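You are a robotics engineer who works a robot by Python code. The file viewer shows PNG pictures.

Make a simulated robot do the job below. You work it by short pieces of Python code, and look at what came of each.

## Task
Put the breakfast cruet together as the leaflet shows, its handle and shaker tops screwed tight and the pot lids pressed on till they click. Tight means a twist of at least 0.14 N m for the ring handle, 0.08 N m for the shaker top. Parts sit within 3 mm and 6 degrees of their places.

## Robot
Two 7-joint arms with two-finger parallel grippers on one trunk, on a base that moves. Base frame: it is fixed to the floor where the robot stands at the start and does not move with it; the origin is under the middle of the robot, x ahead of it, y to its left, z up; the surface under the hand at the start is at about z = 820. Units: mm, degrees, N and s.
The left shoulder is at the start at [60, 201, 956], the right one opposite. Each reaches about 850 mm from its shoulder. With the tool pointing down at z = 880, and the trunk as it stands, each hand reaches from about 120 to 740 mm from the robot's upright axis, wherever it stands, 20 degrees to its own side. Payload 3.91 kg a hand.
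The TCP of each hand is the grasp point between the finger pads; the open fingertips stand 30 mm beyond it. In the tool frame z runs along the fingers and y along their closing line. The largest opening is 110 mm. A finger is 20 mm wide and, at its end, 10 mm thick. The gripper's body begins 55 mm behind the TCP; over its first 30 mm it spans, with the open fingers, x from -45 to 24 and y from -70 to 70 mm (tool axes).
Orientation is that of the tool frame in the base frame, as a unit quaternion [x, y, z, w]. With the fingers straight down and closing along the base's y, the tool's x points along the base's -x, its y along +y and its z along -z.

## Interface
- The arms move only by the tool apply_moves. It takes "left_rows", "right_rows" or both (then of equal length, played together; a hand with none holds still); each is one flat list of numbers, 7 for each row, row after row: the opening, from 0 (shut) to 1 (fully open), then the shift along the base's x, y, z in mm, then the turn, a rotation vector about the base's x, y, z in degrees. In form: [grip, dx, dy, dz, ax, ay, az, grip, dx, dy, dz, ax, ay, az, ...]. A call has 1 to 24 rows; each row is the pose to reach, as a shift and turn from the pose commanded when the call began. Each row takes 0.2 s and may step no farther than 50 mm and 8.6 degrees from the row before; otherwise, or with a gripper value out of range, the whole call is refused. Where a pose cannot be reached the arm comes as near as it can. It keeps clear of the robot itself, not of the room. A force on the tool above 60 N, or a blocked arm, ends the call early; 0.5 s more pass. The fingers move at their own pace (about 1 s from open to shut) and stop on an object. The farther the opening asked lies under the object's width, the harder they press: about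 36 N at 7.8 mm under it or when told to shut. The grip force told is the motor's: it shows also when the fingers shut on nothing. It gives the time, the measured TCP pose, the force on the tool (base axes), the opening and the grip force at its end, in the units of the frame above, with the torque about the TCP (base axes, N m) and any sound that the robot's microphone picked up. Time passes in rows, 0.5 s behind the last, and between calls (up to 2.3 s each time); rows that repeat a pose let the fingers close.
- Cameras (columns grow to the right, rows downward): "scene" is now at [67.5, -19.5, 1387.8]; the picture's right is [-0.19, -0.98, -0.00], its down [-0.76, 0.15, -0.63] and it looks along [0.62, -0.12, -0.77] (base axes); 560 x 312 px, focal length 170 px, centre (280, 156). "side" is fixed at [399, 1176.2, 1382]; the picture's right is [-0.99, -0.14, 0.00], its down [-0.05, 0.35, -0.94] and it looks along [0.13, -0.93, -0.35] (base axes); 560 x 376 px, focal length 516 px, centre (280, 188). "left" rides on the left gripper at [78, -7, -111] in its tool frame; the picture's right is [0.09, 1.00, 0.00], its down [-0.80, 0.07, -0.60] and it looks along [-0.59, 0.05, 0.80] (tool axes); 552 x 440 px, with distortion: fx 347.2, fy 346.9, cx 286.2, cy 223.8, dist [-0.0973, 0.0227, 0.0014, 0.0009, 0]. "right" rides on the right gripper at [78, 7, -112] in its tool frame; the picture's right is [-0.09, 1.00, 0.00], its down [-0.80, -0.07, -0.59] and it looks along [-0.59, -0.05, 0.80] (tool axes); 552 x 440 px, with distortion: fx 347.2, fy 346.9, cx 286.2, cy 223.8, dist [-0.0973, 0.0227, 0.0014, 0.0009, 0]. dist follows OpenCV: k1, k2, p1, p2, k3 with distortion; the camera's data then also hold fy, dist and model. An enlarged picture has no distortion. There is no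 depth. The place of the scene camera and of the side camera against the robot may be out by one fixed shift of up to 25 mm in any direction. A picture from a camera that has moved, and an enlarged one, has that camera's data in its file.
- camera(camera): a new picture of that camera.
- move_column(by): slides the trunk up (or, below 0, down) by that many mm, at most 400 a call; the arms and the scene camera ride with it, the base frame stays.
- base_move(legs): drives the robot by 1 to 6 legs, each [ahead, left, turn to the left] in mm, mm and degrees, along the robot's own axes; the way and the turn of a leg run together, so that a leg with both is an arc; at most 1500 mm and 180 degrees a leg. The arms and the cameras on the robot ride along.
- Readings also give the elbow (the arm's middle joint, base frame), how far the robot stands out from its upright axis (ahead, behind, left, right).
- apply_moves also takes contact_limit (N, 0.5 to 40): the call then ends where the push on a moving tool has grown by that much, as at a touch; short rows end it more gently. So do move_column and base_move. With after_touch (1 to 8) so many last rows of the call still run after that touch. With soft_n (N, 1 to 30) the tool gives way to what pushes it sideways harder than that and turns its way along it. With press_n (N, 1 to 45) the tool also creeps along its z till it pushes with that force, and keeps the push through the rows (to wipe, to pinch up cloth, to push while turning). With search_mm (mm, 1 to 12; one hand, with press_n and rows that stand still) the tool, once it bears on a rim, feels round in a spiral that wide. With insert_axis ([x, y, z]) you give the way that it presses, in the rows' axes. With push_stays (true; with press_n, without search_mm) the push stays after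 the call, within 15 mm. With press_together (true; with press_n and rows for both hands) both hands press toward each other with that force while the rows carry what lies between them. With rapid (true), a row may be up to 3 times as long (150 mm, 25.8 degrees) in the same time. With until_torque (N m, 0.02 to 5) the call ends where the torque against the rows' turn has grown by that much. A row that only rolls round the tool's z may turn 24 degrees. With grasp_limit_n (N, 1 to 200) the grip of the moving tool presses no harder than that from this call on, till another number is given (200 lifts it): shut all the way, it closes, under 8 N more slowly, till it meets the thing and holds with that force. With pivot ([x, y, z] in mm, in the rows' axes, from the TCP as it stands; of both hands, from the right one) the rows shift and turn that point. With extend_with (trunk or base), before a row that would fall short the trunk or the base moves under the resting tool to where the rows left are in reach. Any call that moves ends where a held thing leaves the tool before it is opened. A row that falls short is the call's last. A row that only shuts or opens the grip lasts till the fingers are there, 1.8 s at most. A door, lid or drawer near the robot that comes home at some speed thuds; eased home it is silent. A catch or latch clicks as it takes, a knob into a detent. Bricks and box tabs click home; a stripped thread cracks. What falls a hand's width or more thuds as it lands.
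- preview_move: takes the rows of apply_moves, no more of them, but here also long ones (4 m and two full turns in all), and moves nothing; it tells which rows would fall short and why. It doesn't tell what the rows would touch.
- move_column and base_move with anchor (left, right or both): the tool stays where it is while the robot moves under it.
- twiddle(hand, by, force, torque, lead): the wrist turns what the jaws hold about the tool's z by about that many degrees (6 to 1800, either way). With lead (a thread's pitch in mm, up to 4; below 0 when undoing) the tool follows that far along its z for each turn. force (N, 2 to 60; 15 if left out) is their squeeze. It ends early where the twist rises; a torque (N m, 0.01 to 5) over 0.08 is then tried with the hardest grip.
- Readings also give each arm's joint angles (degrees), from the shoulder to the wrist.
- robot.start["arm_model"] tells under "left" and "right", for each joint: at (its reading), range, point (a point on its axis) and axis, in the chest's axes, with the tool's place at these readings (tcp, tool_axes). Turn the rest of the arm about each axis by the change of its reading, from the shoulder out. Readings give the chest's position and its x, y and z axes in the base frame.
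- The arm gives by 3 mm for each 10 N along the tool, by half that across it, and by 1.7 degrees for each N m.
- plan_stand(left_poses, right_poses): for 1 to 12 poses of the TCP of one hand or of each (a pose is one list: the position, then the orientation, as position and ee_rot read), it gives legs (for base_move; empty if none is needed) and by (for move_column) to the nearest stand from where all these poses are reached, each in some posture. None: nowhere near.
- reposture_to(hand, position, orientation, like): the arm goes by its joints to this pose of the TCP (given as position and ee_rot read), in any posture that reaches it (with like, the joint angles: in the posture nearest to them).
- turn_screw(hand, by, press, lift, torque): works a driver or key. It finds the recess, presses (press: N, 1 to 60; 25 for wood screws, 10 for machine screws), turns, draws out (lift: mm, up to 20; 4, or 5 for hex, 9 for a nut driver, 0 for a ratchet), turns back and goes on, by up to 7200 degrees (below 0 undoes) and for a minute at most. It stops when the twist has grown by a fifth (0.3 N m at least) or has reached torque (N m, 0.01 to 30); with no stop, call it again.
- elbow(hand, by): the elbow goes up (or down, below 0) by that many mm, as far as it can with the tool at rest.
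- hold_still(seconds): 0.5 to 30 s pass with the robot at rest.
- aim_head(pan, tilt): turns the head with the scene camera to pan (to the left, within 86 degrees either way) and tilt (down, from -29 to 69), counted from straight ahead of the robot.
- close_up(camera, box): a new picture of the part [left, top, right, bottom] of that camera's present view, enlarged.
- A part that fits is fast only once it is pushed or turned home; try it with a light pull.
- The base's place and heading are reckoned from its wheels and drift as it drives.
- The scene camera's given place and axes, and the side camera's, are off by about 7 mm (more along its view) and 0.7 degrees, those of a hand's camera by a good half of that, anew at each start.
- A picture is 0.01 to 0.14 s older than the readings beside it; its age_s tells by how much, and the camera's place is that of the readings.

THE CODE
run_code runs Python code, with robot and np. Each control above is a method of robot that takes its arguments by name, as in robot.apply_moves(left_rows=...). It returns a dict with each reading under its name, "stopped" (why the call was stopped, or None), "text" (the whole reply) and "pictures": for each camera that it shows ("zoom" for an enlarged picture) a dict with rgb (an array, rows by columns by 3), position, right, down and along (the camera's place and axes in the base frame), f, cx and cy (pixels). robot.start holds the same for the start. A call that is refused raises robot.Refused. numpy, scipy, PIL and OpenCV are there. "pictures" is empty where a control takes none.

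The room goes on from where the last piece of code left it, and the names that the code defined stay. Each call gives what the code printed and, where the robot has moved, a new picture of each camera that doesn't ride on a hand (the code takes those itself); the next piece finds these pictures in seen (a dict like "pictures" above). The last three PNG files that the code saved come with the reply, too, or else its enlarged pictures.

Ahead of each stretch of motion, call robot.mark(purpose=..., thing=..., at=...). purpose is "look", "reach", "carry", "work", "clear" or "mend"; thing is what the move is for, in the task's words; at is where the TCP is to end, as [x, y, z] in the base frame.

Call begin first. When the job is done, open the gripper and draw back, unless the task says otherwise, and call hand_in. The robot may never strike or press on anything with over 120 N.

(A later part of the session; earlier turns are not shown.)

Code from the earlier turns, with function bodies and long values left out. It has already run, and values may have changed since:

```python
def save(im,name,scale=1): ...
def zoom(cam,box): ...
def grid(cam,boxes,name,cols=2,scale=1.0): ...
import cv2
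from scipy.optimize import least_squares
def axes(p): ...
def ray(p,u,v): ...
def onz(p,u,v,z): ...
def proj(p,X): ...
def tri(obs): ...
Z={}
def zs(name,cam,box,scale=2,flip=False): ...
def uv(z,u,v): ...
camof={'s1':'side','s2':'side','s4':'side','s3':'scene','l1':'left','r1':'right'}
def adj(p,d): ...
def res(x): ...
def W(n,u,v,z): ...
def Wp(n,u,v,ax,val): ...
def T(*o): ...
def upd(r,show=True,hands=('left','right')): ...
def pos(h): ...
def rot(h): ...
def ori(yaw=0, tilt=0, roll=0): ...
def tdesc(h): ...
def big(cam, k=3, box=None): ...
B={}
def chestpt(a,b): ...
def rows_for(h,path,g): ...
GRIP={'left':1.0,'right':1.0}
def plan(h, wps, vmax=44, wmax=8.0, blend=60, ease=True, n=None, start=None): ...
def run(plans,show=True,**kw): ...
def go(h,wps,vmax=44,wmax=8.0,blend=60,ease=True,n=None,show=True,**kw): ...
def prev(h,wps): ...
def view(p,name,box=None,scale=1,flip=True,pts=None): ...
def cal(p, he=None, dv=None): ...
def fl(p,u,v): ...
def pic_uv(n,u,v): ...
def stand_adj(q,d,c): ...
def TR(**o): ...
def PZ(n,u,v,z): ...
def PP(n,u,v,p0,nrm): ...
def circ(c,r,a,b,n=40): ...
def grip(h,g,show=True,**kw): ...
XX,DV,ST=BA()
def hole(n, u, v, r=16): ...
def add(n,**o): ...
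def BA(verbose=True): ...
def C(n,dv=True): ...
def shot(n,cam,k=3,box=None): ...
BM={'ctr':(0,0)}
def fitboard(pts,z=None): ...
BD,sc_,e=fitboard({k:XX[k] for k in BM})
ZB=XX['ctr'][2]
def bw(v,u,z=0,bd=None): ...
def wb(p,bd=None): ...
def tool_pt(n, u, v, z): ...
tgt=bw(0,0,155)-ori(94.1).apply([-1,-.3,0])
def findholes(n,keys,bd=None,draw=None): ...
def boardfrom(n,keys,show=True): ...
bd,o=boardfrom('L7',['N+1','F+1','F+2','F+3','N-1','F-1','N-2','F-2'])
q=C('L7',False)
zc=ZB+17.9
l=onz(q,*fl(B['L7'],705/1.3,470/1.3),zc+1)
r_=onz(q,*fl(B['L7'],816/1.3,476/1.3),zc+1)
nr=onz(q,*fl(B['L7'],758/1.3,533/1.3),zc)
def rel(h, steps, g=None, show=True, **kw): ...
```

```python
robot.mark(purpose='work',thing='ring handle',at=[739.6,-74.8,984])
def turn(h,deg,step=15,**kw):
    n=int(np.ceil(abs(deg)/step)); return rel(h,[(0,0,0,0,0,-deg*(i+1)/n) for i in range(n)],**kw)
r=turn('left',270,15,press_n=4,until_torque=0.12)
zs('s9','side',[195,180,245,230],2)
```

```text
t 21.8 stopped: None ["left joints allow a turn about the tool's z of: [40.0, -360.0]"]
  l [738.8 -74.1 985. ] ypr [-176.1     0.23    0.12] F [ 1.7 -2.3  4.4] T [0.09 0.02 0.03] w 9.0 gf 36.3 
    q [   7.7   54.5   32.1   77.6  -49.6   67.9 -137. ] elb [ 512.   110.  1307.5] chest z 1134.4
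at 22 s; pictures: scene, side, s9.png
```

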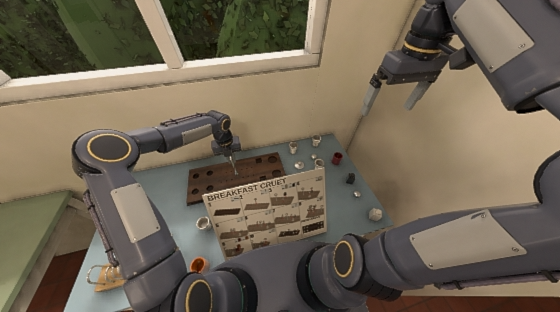

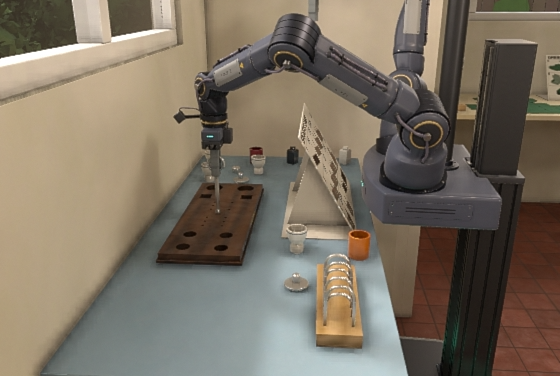

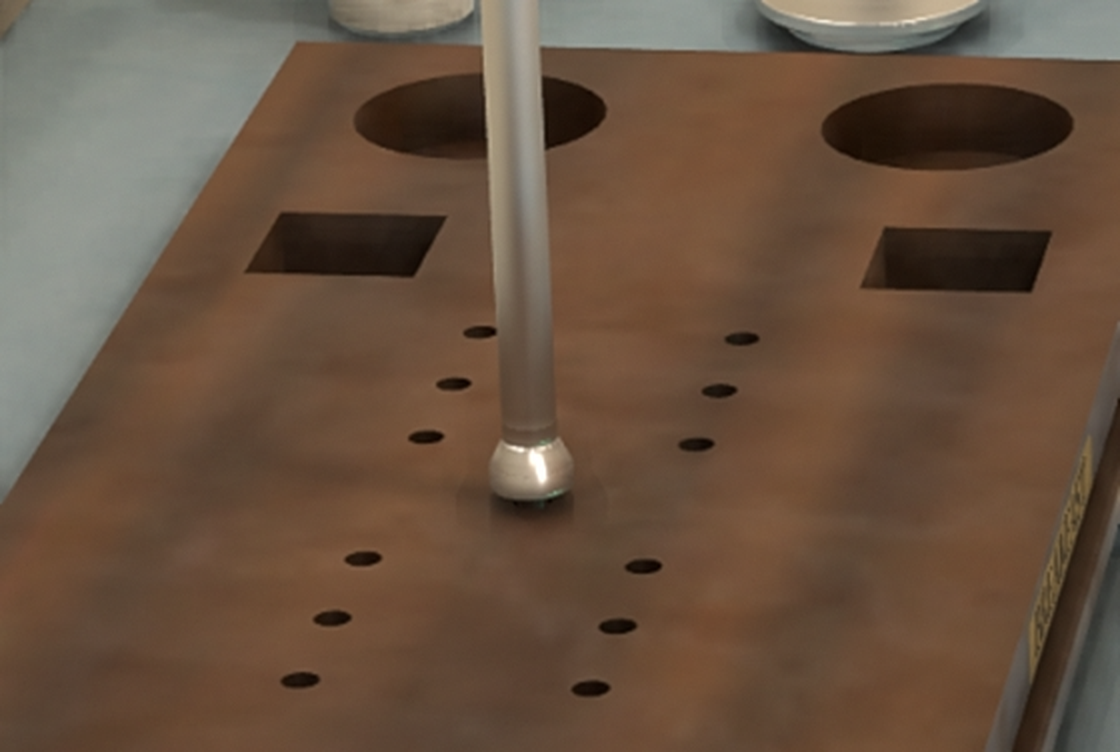

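```python
def collar_shift(a,b):
    ga=cv2.cvtColor(a,cv2.COLOR_RGB2GRAY).astype(np.float32); gb=cv2.cvtColor(b,cv2.COLOR_RGB2GRAY).astype(np.float32)
    f=lambda g:g[205:265,252:280].mean(1)
    pa,pb=np.gradient(f(ga)),np.gradient(f(gb)); xs=np.arange(len(pa)); best=max(np.arange(-3,12,.1),key=lambda s:np.dot(np.interp(xs,xs+s,pa),pb))
    return best*.39
c1=Z['s9']['rgb'].copy()
def rewind(h,deg,g_open,dz=0,dxy=(0,0)):
    n=int(np.ceil(deg/23.9)); rows=[g_open,0,0,0,0,0,0]
    for i in range(n): rows+=[g_open,0,0,0,0,0,deg*(i+1)/n]
    GRIP[h]=g_open
    return upd(robot.apply_moves(**{h+'_rows':[float(x) for x in rows]}),True,(h,))
rewind('left',360,0.6)
shot('L8','left',3,[130,60,420,300]); view(B['L8'],'a.png')
zs('s9','side',[195,180,245,230],2); print(collar_shift(c1,Z['s9']['rgb']))
```

```text
t 27.3 stopped: None ["left joints allow a turn about the tool's z of: [360.0, -10.0]"]
  l [737.9 -75.7 984.9] ypr [-175.87   -0.12    0.11] F [-0.9  0.3  0. ] T [-0.05  0.    0.02] w 66.4 gf 0.2 
    q [-40.8  64.1 -56.1  77.5  33.   61.  172.5] elb [ 468.1 -128.9 1341.8] chest z 1134.0
1.0391687510491465e-15
at 27 s; pictures: scene, side, a.png, s9.png
```

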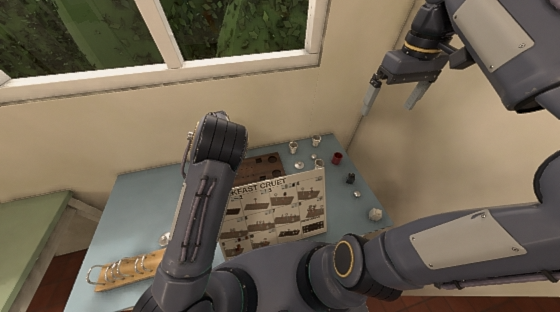

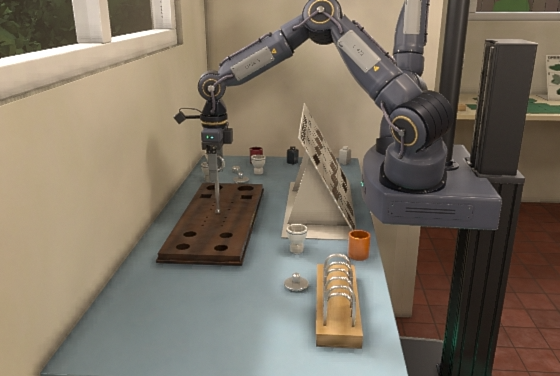

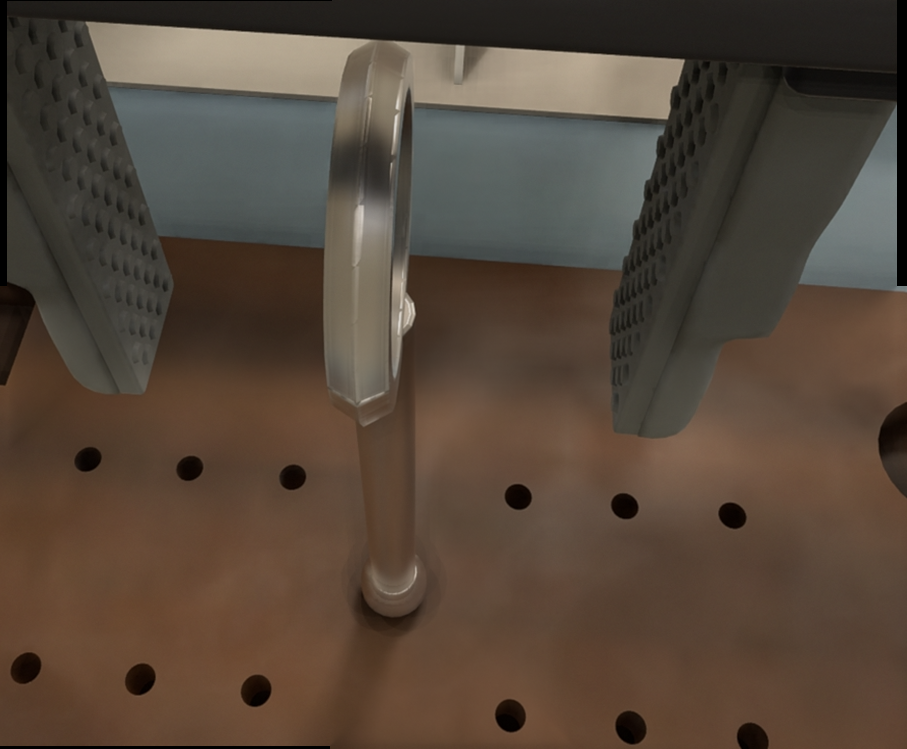

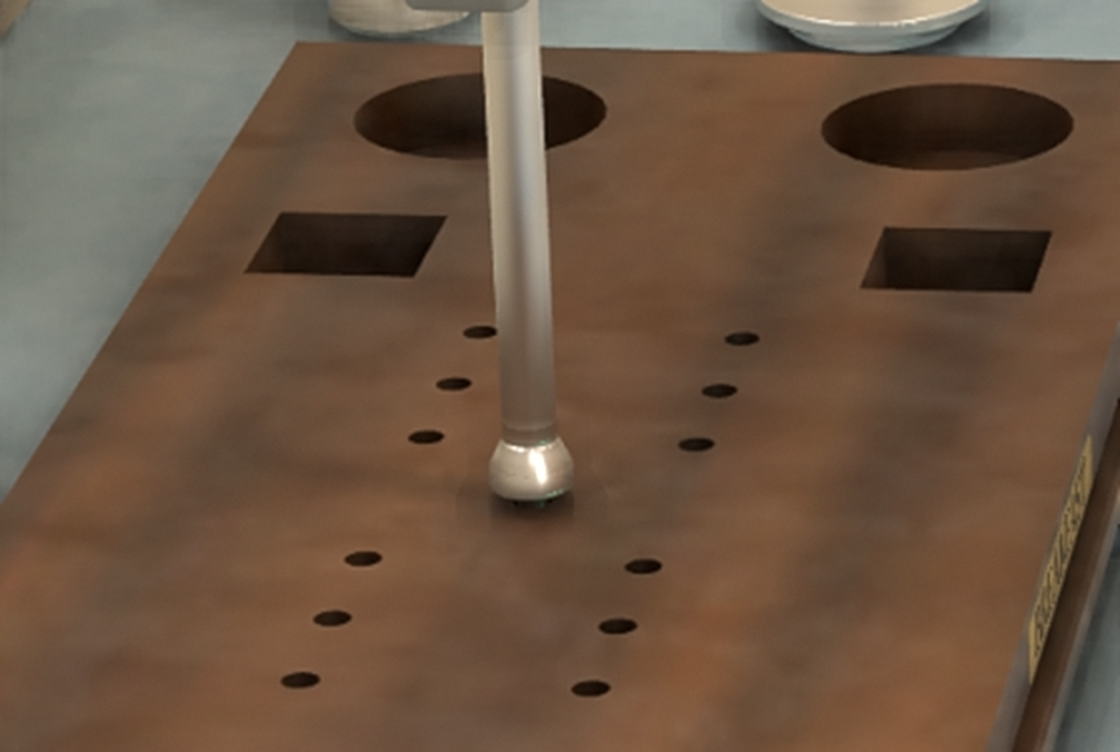

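```python
grip('left',0)
r=turn('left',360,15,press_n=4,until_torque=0.12)
zs('s9','side',[195,180,245,230],2); print(collar_shift(c1,Z['s9']['rgb']))
```

```text
t 28.4 stopped: None ["left joints allow a turn about the tool's z of: [360.0, -10.0]"]
  l [737.8 -76.2 985. ] ypr [-175.87   -0.11   -0.  ] F [-0.7  0.9 -0.8] T [ 0.03 -0.01 -0.03] w 9.1 gf 36.5 
    q [-40.9  64.2 -56.1  77.4  32.9  61.1 172.8] elb [ 469.4 -130.8 1344. ] chest z 1134.0
t 33.7 stopped: None ["left joints allow a turn about the tool's z of: [40.0, -360.0]"]
  l [739.  -74.4 983.2] ypr [-176.33   -0.23   -0.01] F [-0.4  0.1  2.6] T [-0.01  0.01  0.01] w 9.1 gf 36.4 
    q [   3.    52.9   23.7   77.3  -43.1   65.  -140.4] elb [ 506.6   92.8 1321.6] chest z 1134.0
0.7800000000000018
at 34 s; pictures: scene, side, s9.png
```

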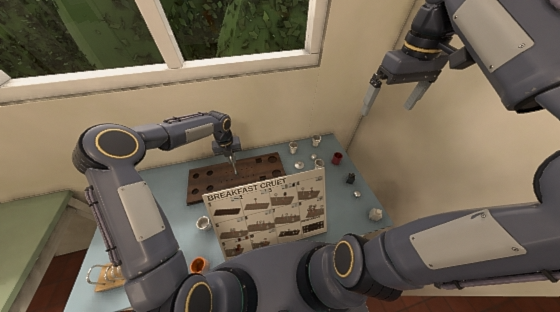

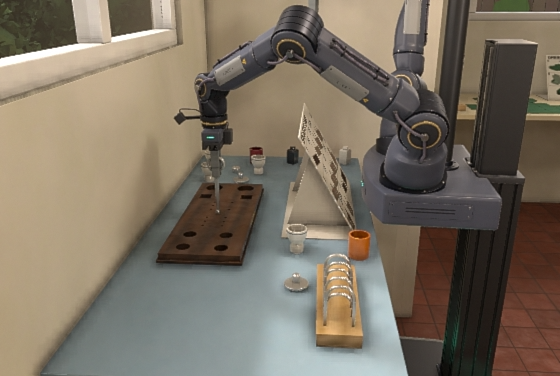

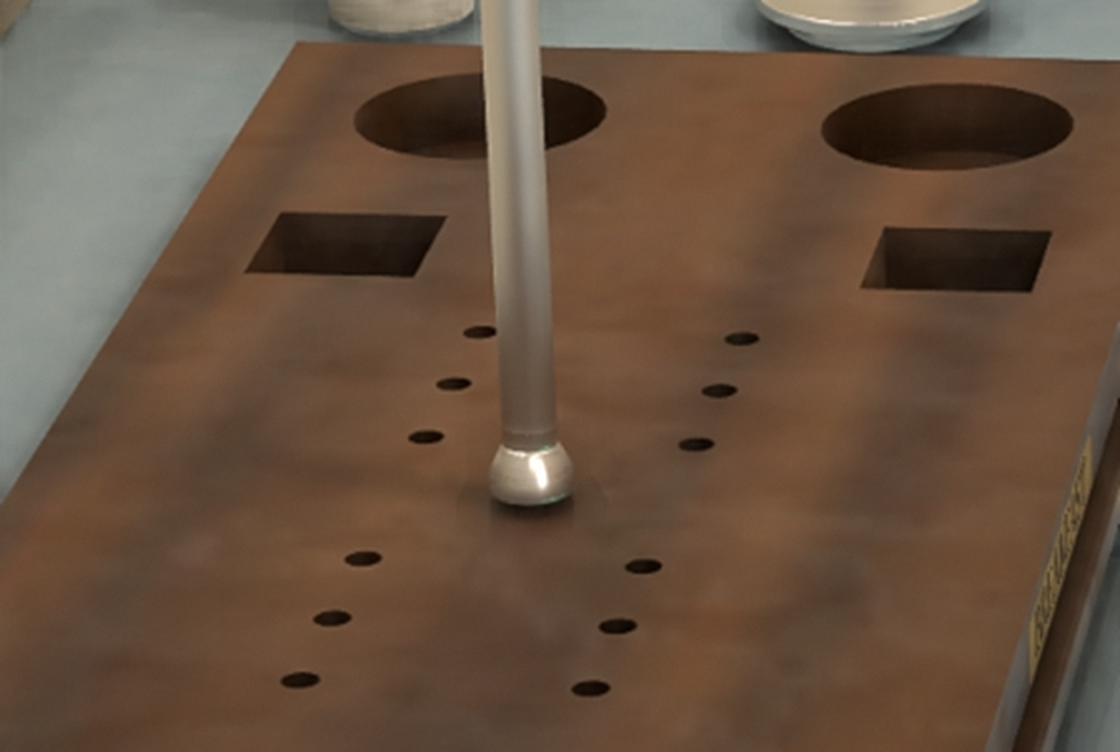

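```python
rewind('left',360,0.56)
grip('left',0,show=False)
r=turn('left',360,15,press_n=4,until_torque=0.12)
zs('s9','side',[195,180,245,230],2); print(collar_shift(c1,Z['s9']['rgb']))
```

```text
t 38.1 stopped: None ["left joints allow a turn about the tool's z of: [360.0, -10.0]"]
  l [739.1 -76.  980.7] ypr [-175.99   -0.35    0.1 ] F [ 0.   0.6 -0.1] T [-0.02  0.    0.01] w 62.0 gf 0.1 
    q [-41.4  65.8 -58.2  77.3  35.8  61.8 170.9] elb [ 469.2 -133.8 1337.6] chest z 1134.7
t 44.6 stopped: None ["left joints allow a turn about the tool's z of: [40.0, -360.0]"]
  l [739.3 -76.  981.3] ypr [-176.1    0.     0. ] F [-0.6  0.9  4.3] T [0.04 0.15 0.04] w 8.9 gf 36.0 
    q [   2.2   52.9   22.1   77.5  -42.1   64.  -140.5] elb [ 508.4   88.1 1324.2] chest z 1134.8
1.9500000000000028
at 45 s; pictures: scene, side, s9.png
```

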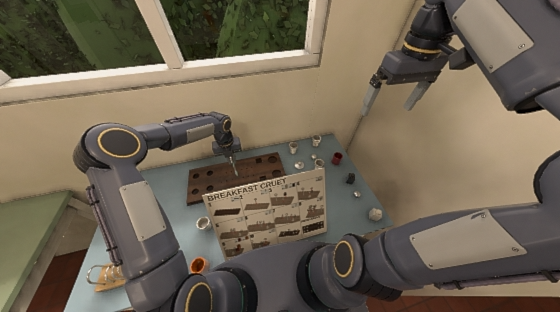

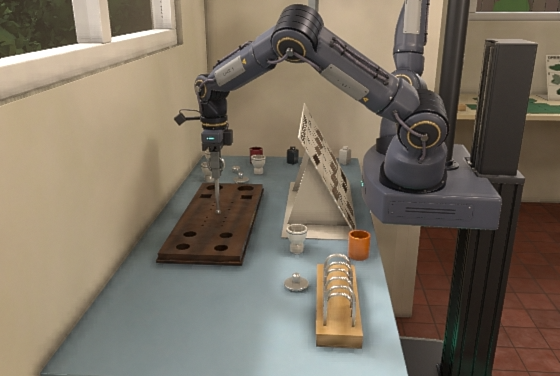

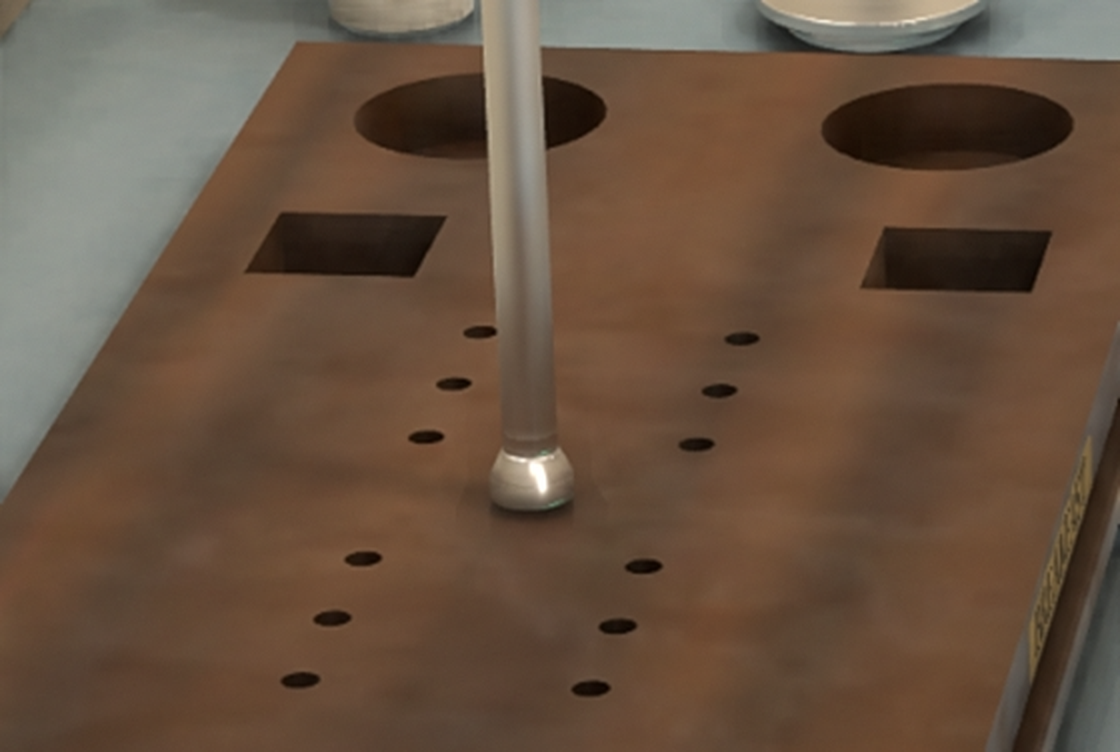

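```python
rewind('left',360,0.56)
grip('left',0,show=False)
r=turn('left',270,11.25,press_n=3,until_torque=0.13)
zs('s9','side',[195,180,245,230],2); print(collar_shift(c1,Z['s9']['rgb']))
```

```text
t 49.9 stopped: None ["left joints allow a turn about the tool's z of: [360.0, -10.0]"]
  l [737.4 -75.6 978.5] ypr [-175.76   -0.01    0.23] F [ 0.2 -0.7 -0.3] T [0.01 0.   0.01] w 61.6 gf 0.1 
    q [-41.5  65.8 -58.1  77.8  36.2  61.1 170.9] elb [ 471.9 -137.3 1336.4] chest z 1136.3
t 56.6 stopped: None ["left joints allow a turn about the tool's z of: [130.0, -280.0]"]
  l [738.9 -76.4 979.1] ypr [-86.03  -0.25   0.07] F [4.2 0.8 1.3] T [-0.03  0.    0.01] w 9.0 gf 35.9 
    q [ -8.4  51.1   3.9  77.8 -26.9  58.  -59.3] elb [ 499.8   43.6 1351.2] chest z 1136.3
2.7300000000000035
at 57 s; pictures: scene, side, s9.png
```

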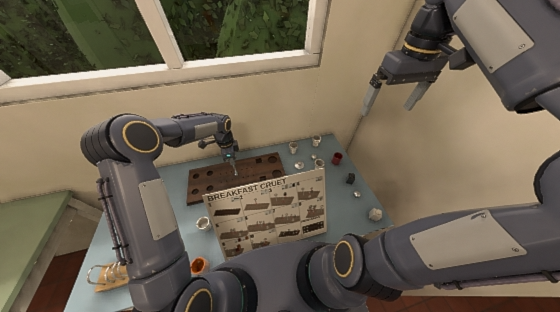

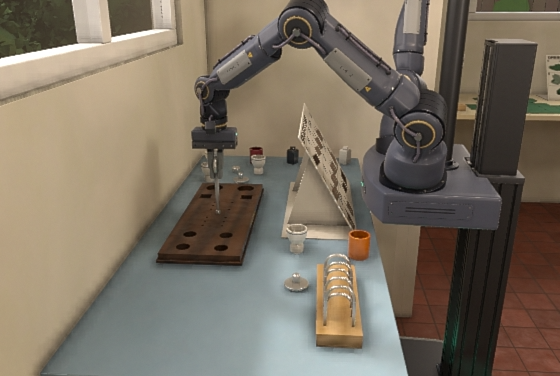

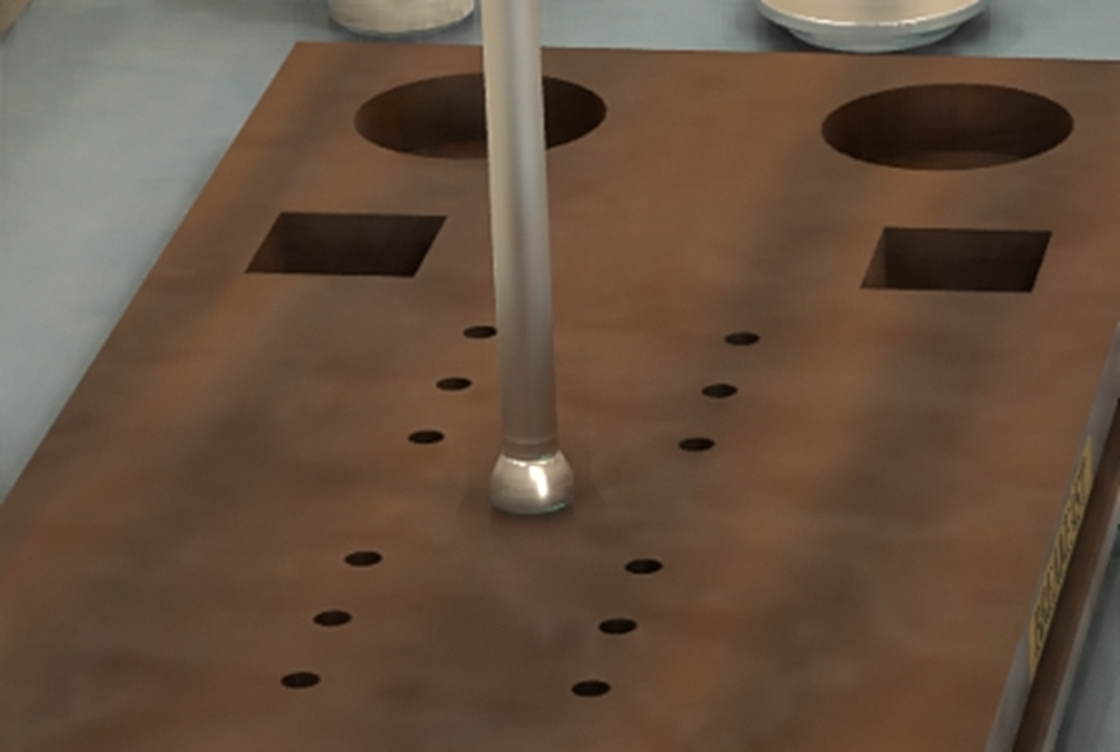

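```python
r=turn('left',115,8,press_n=3,until_torque=0.13)
zs('s9','side',[195,180,245,230],2); print(collar_shift(c1,Z['s9']['rgb']))
```

```text
t 60.2 stopped: None ["left joints allow a turn about the tool's z of: [10.0, -360.0]"]
  l [738.7 -75.9 978.8] ypr [158.91  -0.13  -0.09] F [0.3 2.1 2.4] T [-0.02 -0.04  0.03] w 9.0 gf 36.5 
    q [   4.8   54.2   26.5   77.4  -46.    65.5 -163.6] elb [ 512.4   99.9 1314. ] chest z 1135.8
3.120000000000004
at 60 s; pictures: scene, side, s9.png
```

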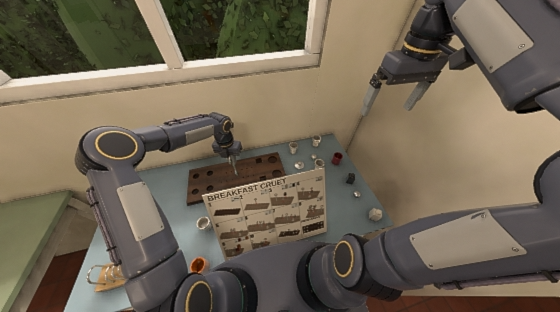

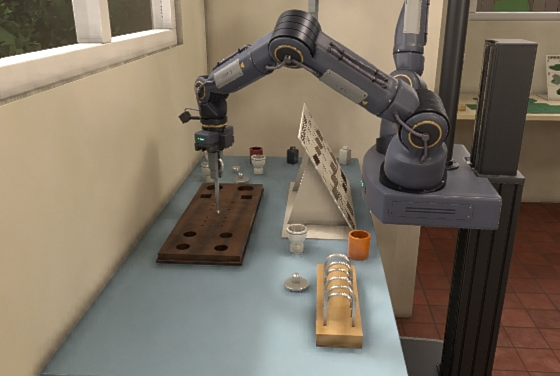

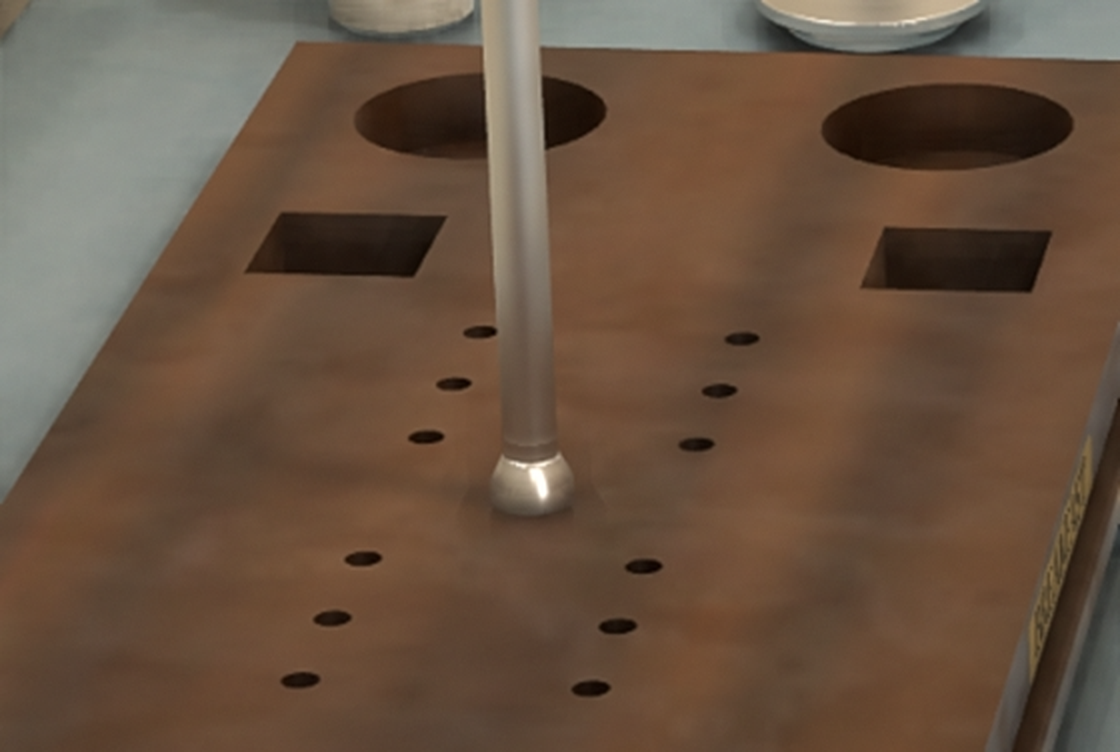

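```python
rewind('left',360,0.56)
grip('left',0)
ang=list(np.arange(7,50,7))+list(np.arange(53,120,4))
r=rel('left',[(0,0,0,0,0,-a) for a in ang[:24]],press_n=3,until_torque=0.13)
zs('s9','side',[195,180,245,230],2); print(collar_shift(c1,Z['s9']['rgb']))
```

```text
t 64.8 stopped: None ["left joints allow a turn about the tool's z of: [360.0, -40.0]"]
  l [738.6 -75.2 976.6] ypr [159.27  -0.36  -0.05] F [-0.3  0.9  0.4] T [0.   0.05 0.01] w 61.5 gf 0.1 
    q [-38.7  63.  -51.3  77.5  28.5  58.6 150.6] elb [ 474.5 -116.2 1345.5] chest z 1136.1
t 65.9 stopped: None ["left joints allow a turn about the tool's z of: [360.0, -40.0]"]
  l [739.1 -74.7 977. ] ypr [159.13   0.09  -0.13] F [1.9 1.  0.2] T [-0.01 -0.07  0.01] w 8.8 gf 35.6 
    q [-38.7  62.7 -51.2  77.8  28.6  58.2 150.4] elb [ 473.5 -114.4 1345.9] chest z 1136.1
t 68.3 stopped: stopped in row 9 (left hand): the torque grew by the amount asked; the commanded pose is now the measured one ["left joints allow a turn about the tool's z of: [320.0, -90.0]", 'stopped in row 9 (left hand): the torque grew by the amount asked; the commanded pose is now the measured one']
  l [739.7 -75.4 975.5] ypr [106.1    0.02  -0.16] F [0.3 2.5 0. ] T [-0.01  0.   -0.07] w 8.8 gf 36.3 
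    q [-33.1  57.9 -39.4  77.7  15.4  55.5 105.5] elb [ 481.1  -79.3 1358.6] chest z 1136.0
3.120000000000004
at 68 s; pictures: scene, side, s9.png
```

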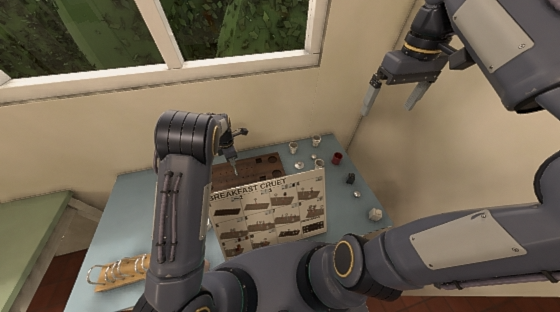

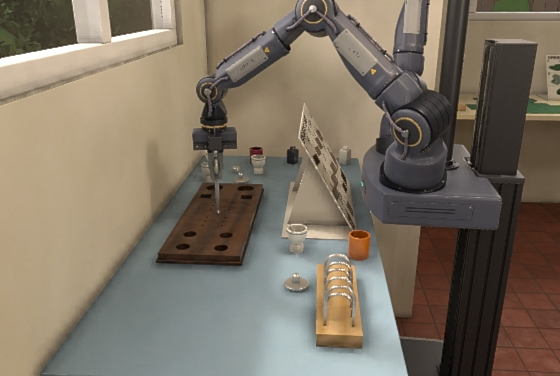

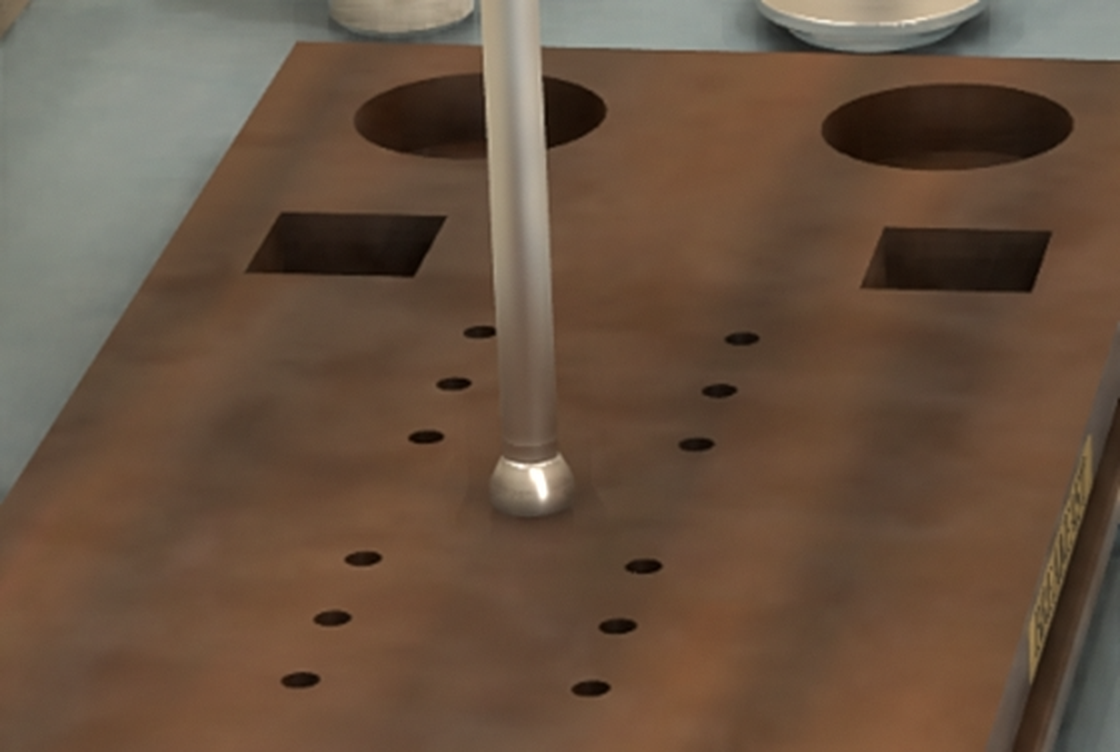

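```python
r=rel('left',[(0,0,0,0,0,-a) for a in (1.5,3,4.5,6,7)],until_torque=0.38)
shot('L9','left',3,[130,60,420,300]); view(B['L9'],'a.png')
```

```text
t 70.4 stopped: None ["left joints allow a turn about the tool's z of: [310.0, -100.0]"]
  l [739.8 -75.5 975.5] ypr [99.57  0.    0.  ] F [-0.2  1.8  0.4] T [-0.01 -0.02  0.21] w 8.9 gf 36.7 
    q [-32.3  57.5 -37.9  77.6  13.7  55.4 100.1] elb [ 478.8  -71.7 1357.4] chest z 1136.1
at 70 s; pictures: scene, side, a.png
```

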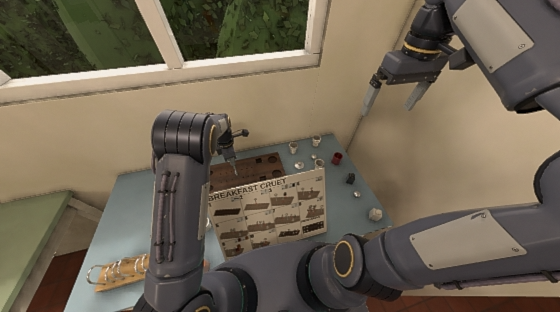

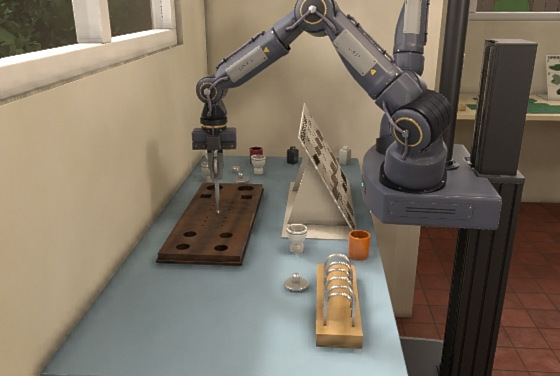

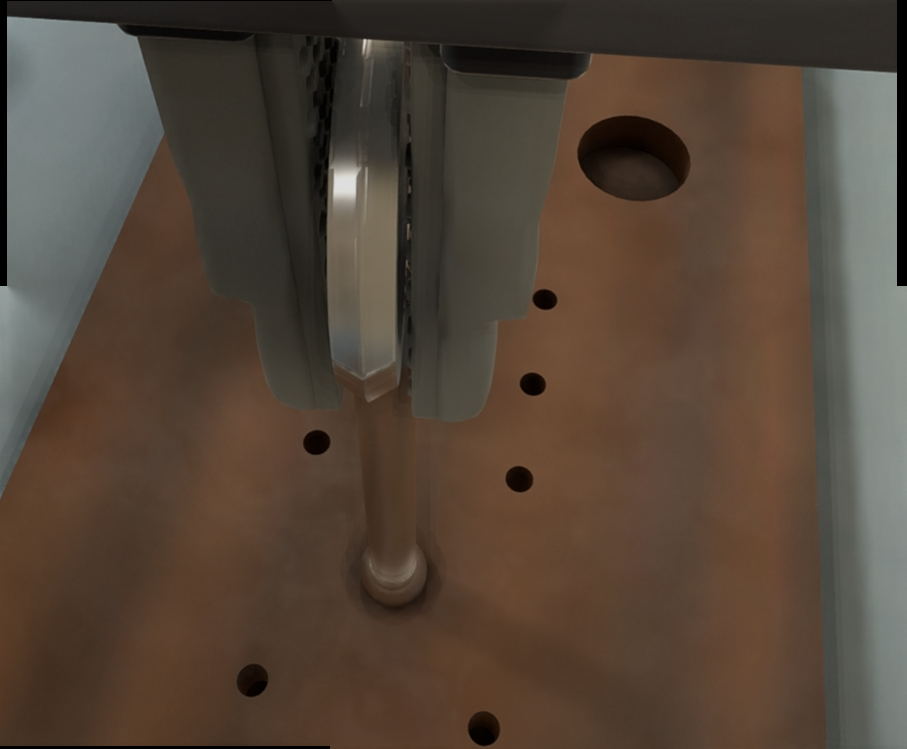

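```python
def ring_twist(n,near,far,zc):
    a=tool_pt(n,*near,zc+9); b=tool_pt(n,*far,zc-14); return a,b,np.degrees(np.arctan2(a[1]-b[1],a[0]-b[0]))
print(ring_twist('L4',(358,422),(387,42),-8.3)); print(ring_twist('L8',(362,424),(378,41),-8))
print(ring_twist('L9',(368,401),(370,42),-13))
bd,o=boardfrom('L9',['N+1','F+1','F+2','F+3','N-1','F-1'])
```

```text
(array([23.7 ,  1.43,  0.7 ]), array([-13.99,   1.64, -22.3 ]), np.float64(-0.3208274059712174))
(array([24.79, -1.35,  1.  ]), array([-13.08,   0.52, -22.  ]), np.float64(-2.82452849902561))
(array([23.95, -1.02, -4.  ]), array([ -8.9 ,   1.82, -27.  ]), np.float64(-4.945696121204859))
L9 board [738.88 -75.05   3.86] scale 1.0067 err 0.40 ['N+1', 'F+1', 'F+2', 'F+3', 'N-1', 'F-1']
at 70 s; pictures: none, as the robot has not moved
```

```python
r=rel('left',[(0,0,0,0,0,-a) for a in (1.5,3,4.5,6,7.2,8.2)],until_torque=0.16)
shot('L9','left',3,[130,60,420,300]); view(B['L9'],'a.png')
```

```text
t 71.8 stopped: None ["left joints allow a turn about the tool's z of: [300.0, -100.0]"]
  l [739.8 -75.5 975.5] ypr [91.78  0.    0.  ] F [-0.7  1.8  0.7] T [-0.03 -0.02  0.27] w 8.9 gf 36.6 
    q [-31.4  56.9 -36.1  77.5  11.8  55.2  93.5] elb [ 481.   -65.9 1358.1] chest z 1136.1
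at 72 s; pictures: scene, side, a.png
```

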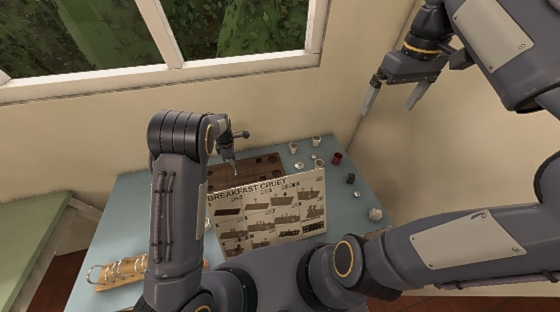

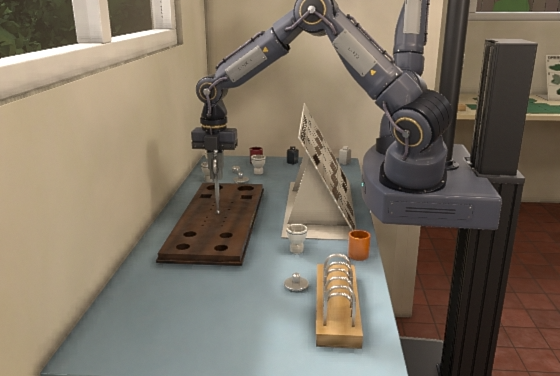

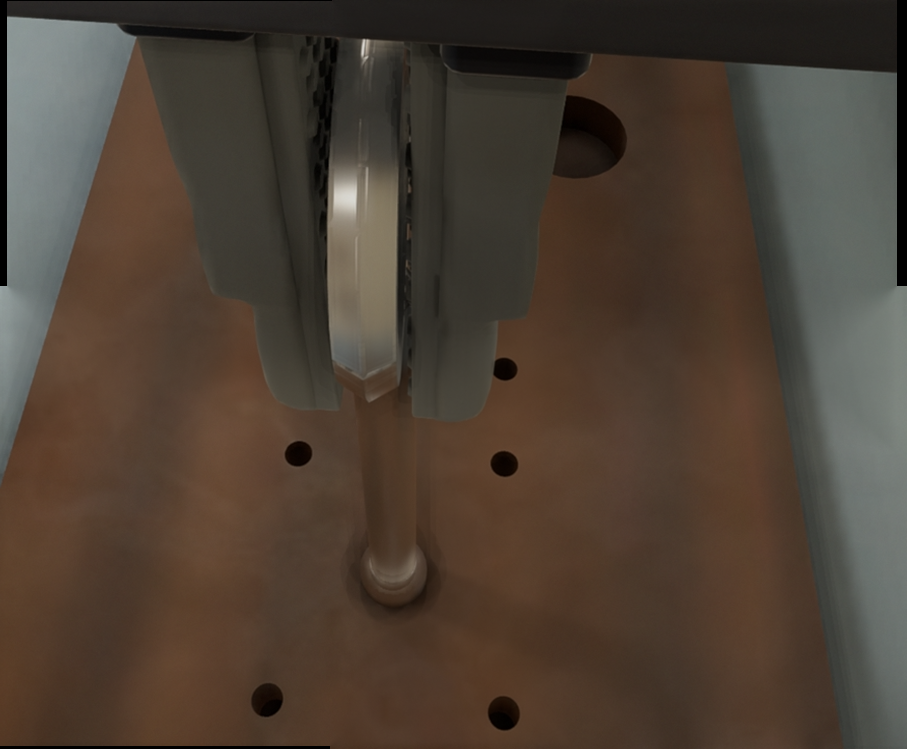

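```python
ZT=821.4
view(C('R1'),'a.png',[1360,570,1520,730],6); view(C('R2'),'b.png',[990,590,1130,740],6); view(C('R2'),'c.png',[250,370,560,650],4)
```

```text
at 72 s; pictures: a.png, b.png, c.png
```

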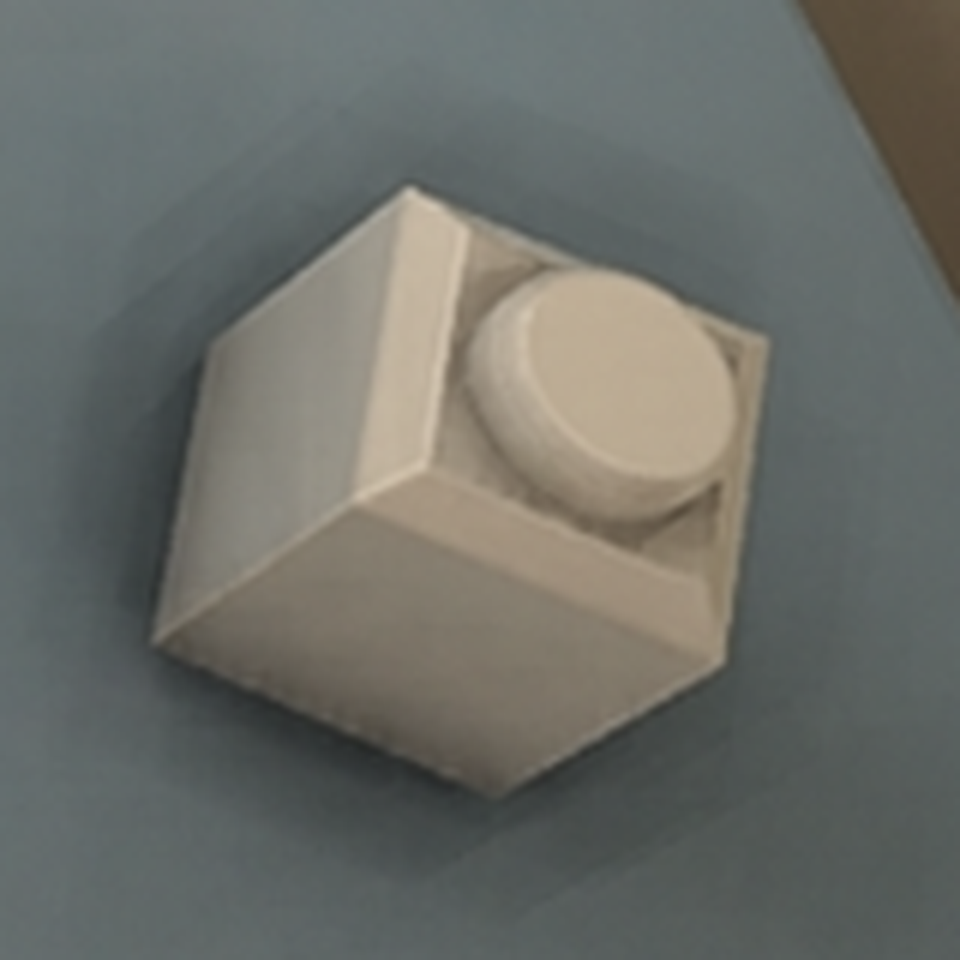

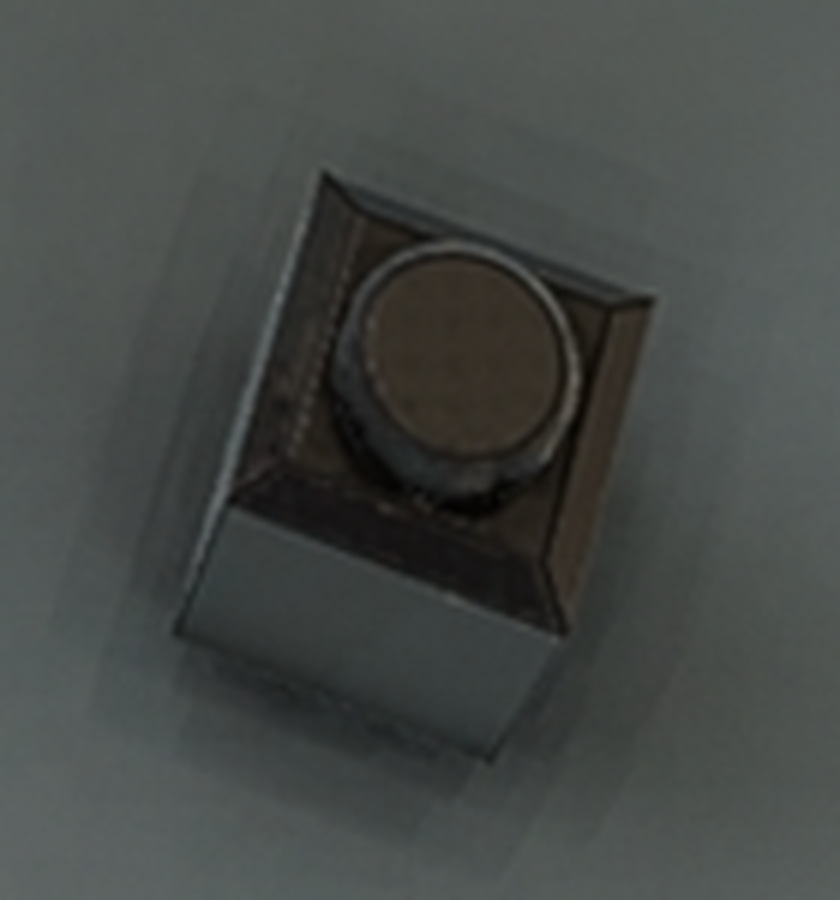

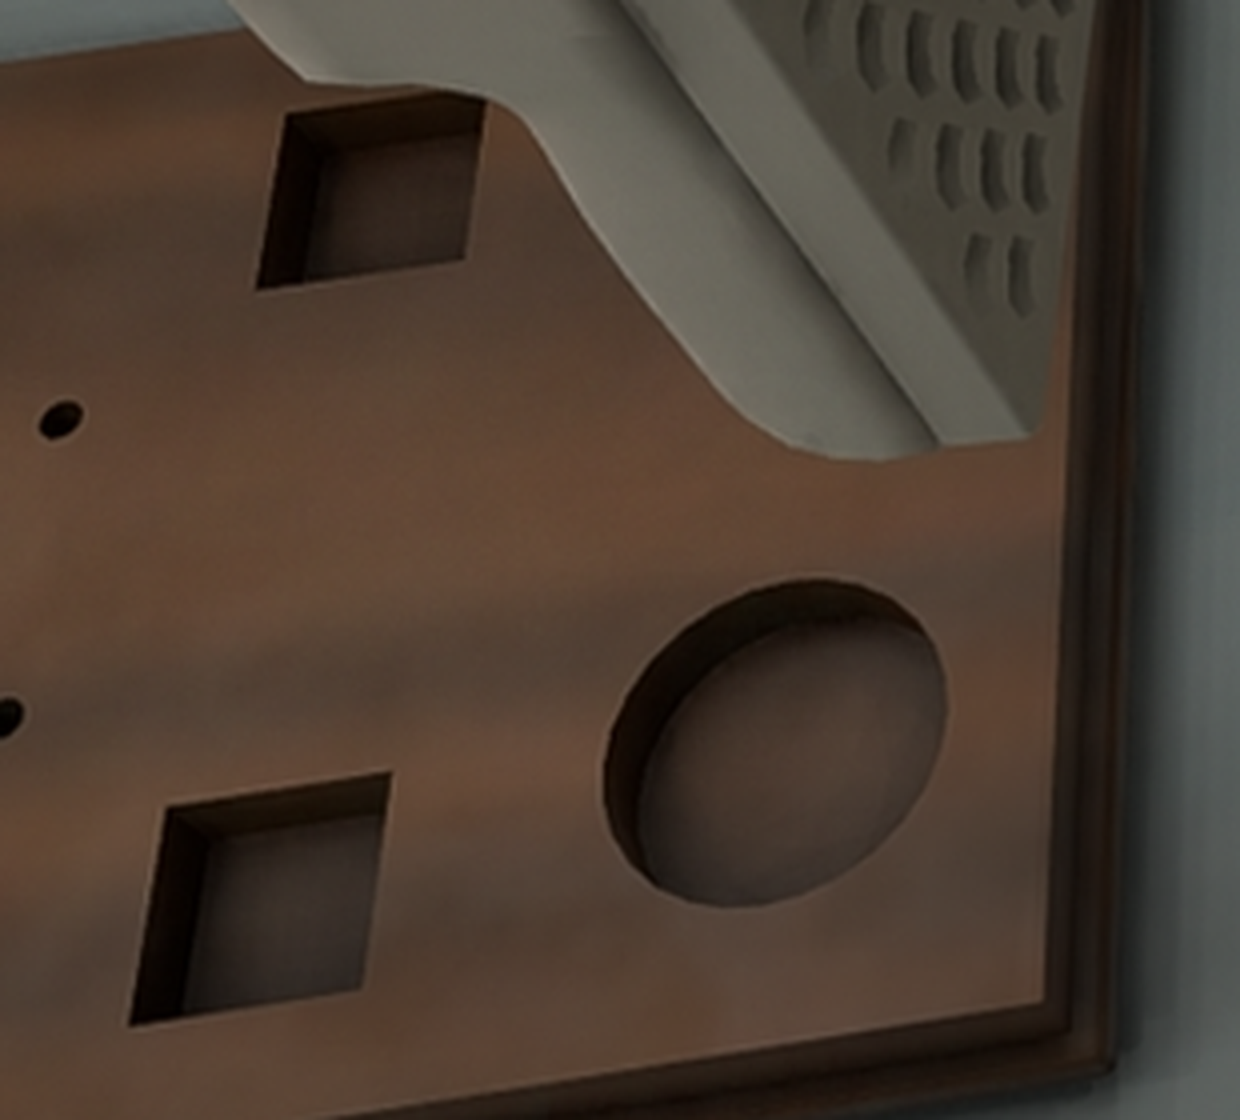

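```python
def cr(box,s): return lambda u,v:(box[0]+(u+.5)/s-.5,box[1]+(v+.5)/s-.5)
def fitbox(n,tops,bots,x0,zb=ZT):
    # square prism standing on zb: centre, yaw, side, height. corners given in order, with index
    q=C(n); p=B[n]
    def cor(x,i,z):
        a=np.radians(x[2]+45-90*i); return [x[0]+x[3]/2**.5*np.cos(a),x[1]+x[3]/2**.5*np.sin(a),z]
    def res(x): return np.concatenate([proj(q,cor(x,i,zb+x[4]))[0]-fl(p,*a) for i,a in tops.items()]+[proj(q,cor(x,i,zb))[0]-fl(p,*a) for i,a in bots.items()])
    s=least_squares(res,x0); return s.x,np.abs(s.fun).max()
f=cr([1360,570],6)
WH=fitbox('R1',{0:f(408,186),1:f(770,339),2:f(725,660),3:f(354,500)},{0:f(212,342),3:f(153,641),2:f(497,798)},[412,-657,-25,31,48]); print(WH)
f=cr([990,590],6)
BK=fitbox('R2',{0:f(323,171),1:f(657,297),2:f(567,638),3:f(231,504)},{3:f(175,633),2:f(490,764)},[603,-635,-25,31,48]); print(BK)
f=cr([250,370],4)
for a in[(167,807),(392,771),(361,989),(130,1026),(287,114),(466,259),(256,290)]: print(wb(PZ('R2',*f(*a),ZB)))
c0=PZ('R2',*f(167,807),ZB); print('depth',[ (d,PZ('R2',*f(211,840),ZB-d)[:2]-c0[:2]) for d in (14,16,18)])
print('pot',[(d,PZ('R2',*f(638,800),ZB-d)[:2]-PZ('R2',*f(604,770),ZB)[:2]) for d in (10,12,14,16)])
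for i,(a,b) in enumerate([((790,541),(948,556)),((804,443),(953,468)),((814,379),(956,392)),((826,312),(957,320))]): print(i,PZ('L2',*a,ZB),PZ('L2',*b,ZB))
print(PZ('L2',963,193,ZB))
```

```text
(array([ 412.97, -658.68,  -31.69,   32.04,   47.89]), np.float64(0.41402655033328983))
(array([ 603.82, -635.4 ,  -26.91,   31.79,   47.64]), np.float64(0.6027804366162854))
[ -43.7  -107.75]
[ -43.63 -140.83]
[ -76.88 -140.75]
[ -76.8  -107.84]
[  76.48 -107.91]
[  43.47 -141.24]
[  43.48 -107.78]
depth [(14, array([-0.21, -0.41])), (16, array([0.59, 0.66])), (18, array([1.39, 1.72]))]
pot [(10, array([-1.22, -1.68])), (12, array([-0.42, -0.82])), (14, array([0.39, 0.04])), (16, array([1.19, 0.9 ]))]
0 [380.74 241.67 846.69] [431.69 245.08 846.69]
1 [378.28 276.37 846.69] [429.75 275.53 846.69]
2 [376.8  301.46 846.69] [427.43 304.52 846.69]
3 [375.69 330.15 846.69] [424.33 334.63 846.69]
[419.77 395.8  846.69]
at 72 s; pictures: none, as the robot has not moved
```

```python
RK=np.array([409.67,194.3,4.0])
def rk(i,z=0,v=0): return bw(v,49+30*i,z,RK)
def hoop_tcp(base,hg,R): return np.array(base)+[0,0,hg]-R.apply([0,0,20])
robot.mark(purpose='clear',thing='ring handle',at=[739.8,-75.5,1065])
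grip('left',0.4)
shot('L10','left',3,[130,60,420,300]); view(B['L10'],'a.png')
Rl=ori(94,25); pl=hoop_tcp(rk(5),46+55,Rl)
Rw=ori(WH[0][2]); pw=np.array([WH[0][0],WH[0][1],935])
robot.mark(purpose='reach',thing='white shaker',at=list(pw))
pL=plan('left',[([739.8,-75.5,1075],ori(92),.45),([640,130,1090],ori(94,10),.6),(pl+[15,-10,50],Rl,.72),(pl,None,.72)],blend=35)
pR=plan('right',[(pw+[10,5,110],Rw,.6),(pw,None,.55)])
print(len(pL[0]),len(pR[0]))
run({'left':pL,'right':pR})
shot('R3','right',3); view(B['R3'],'b.png')
shot('L11','left',3); view(B['L11'],'c.png')
```

```text
t 73.5 stopped: None ["left joints allow a turn about the tool's z of: [300.0, -100.0]"]
  l [739.2 -74.5 977.2] ypr [91.13 -0.24  0.08] F [ 0.2 -0.8 -0.2] T [-0.01 -0.06  0.  ] w 43.9 gf 0.0 
    q [-31.3  56.7 -36.   77.6  11.5  55.3  92.9] elb [ 482.9  -66.3 1361.8] chest z 1136.1
18 12
t 78.4 stopped: None ["left joints allow a turn about the tool's z of: [200.0, -190.0]", "right joints allow a turn about the tool's z of: [260.0, -210.0]"]
  l [395.8 399.9 965.8] ypr [93.86 25.42 -0.21] F [ 0.8 -0.9 -1.1] T [0.01 0.01 0.  ] w 79.1 gf 0.1 
    q [ 45.8  37.2 -41.6  79.   26.9  78.3   4.4] elb [ 381.1  238.4 1340.3] chest z 1135.6
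  r [ 414.5 -656.6  935.6] ypr [-31.47  -0.17  -0.19] F [-0.2  0.1 -0.3] T [0.01 0.01 0.  ] w 61.2 gf 0.1 
    q [ 45.9  15.7 -10.  122.4 -19.4  26.7  -7.5] elb [ 303.4 -567.6 1419.9] chest z 1135.6
at 78 s; pictures: scene, side, a.png, b.png, c.png
```

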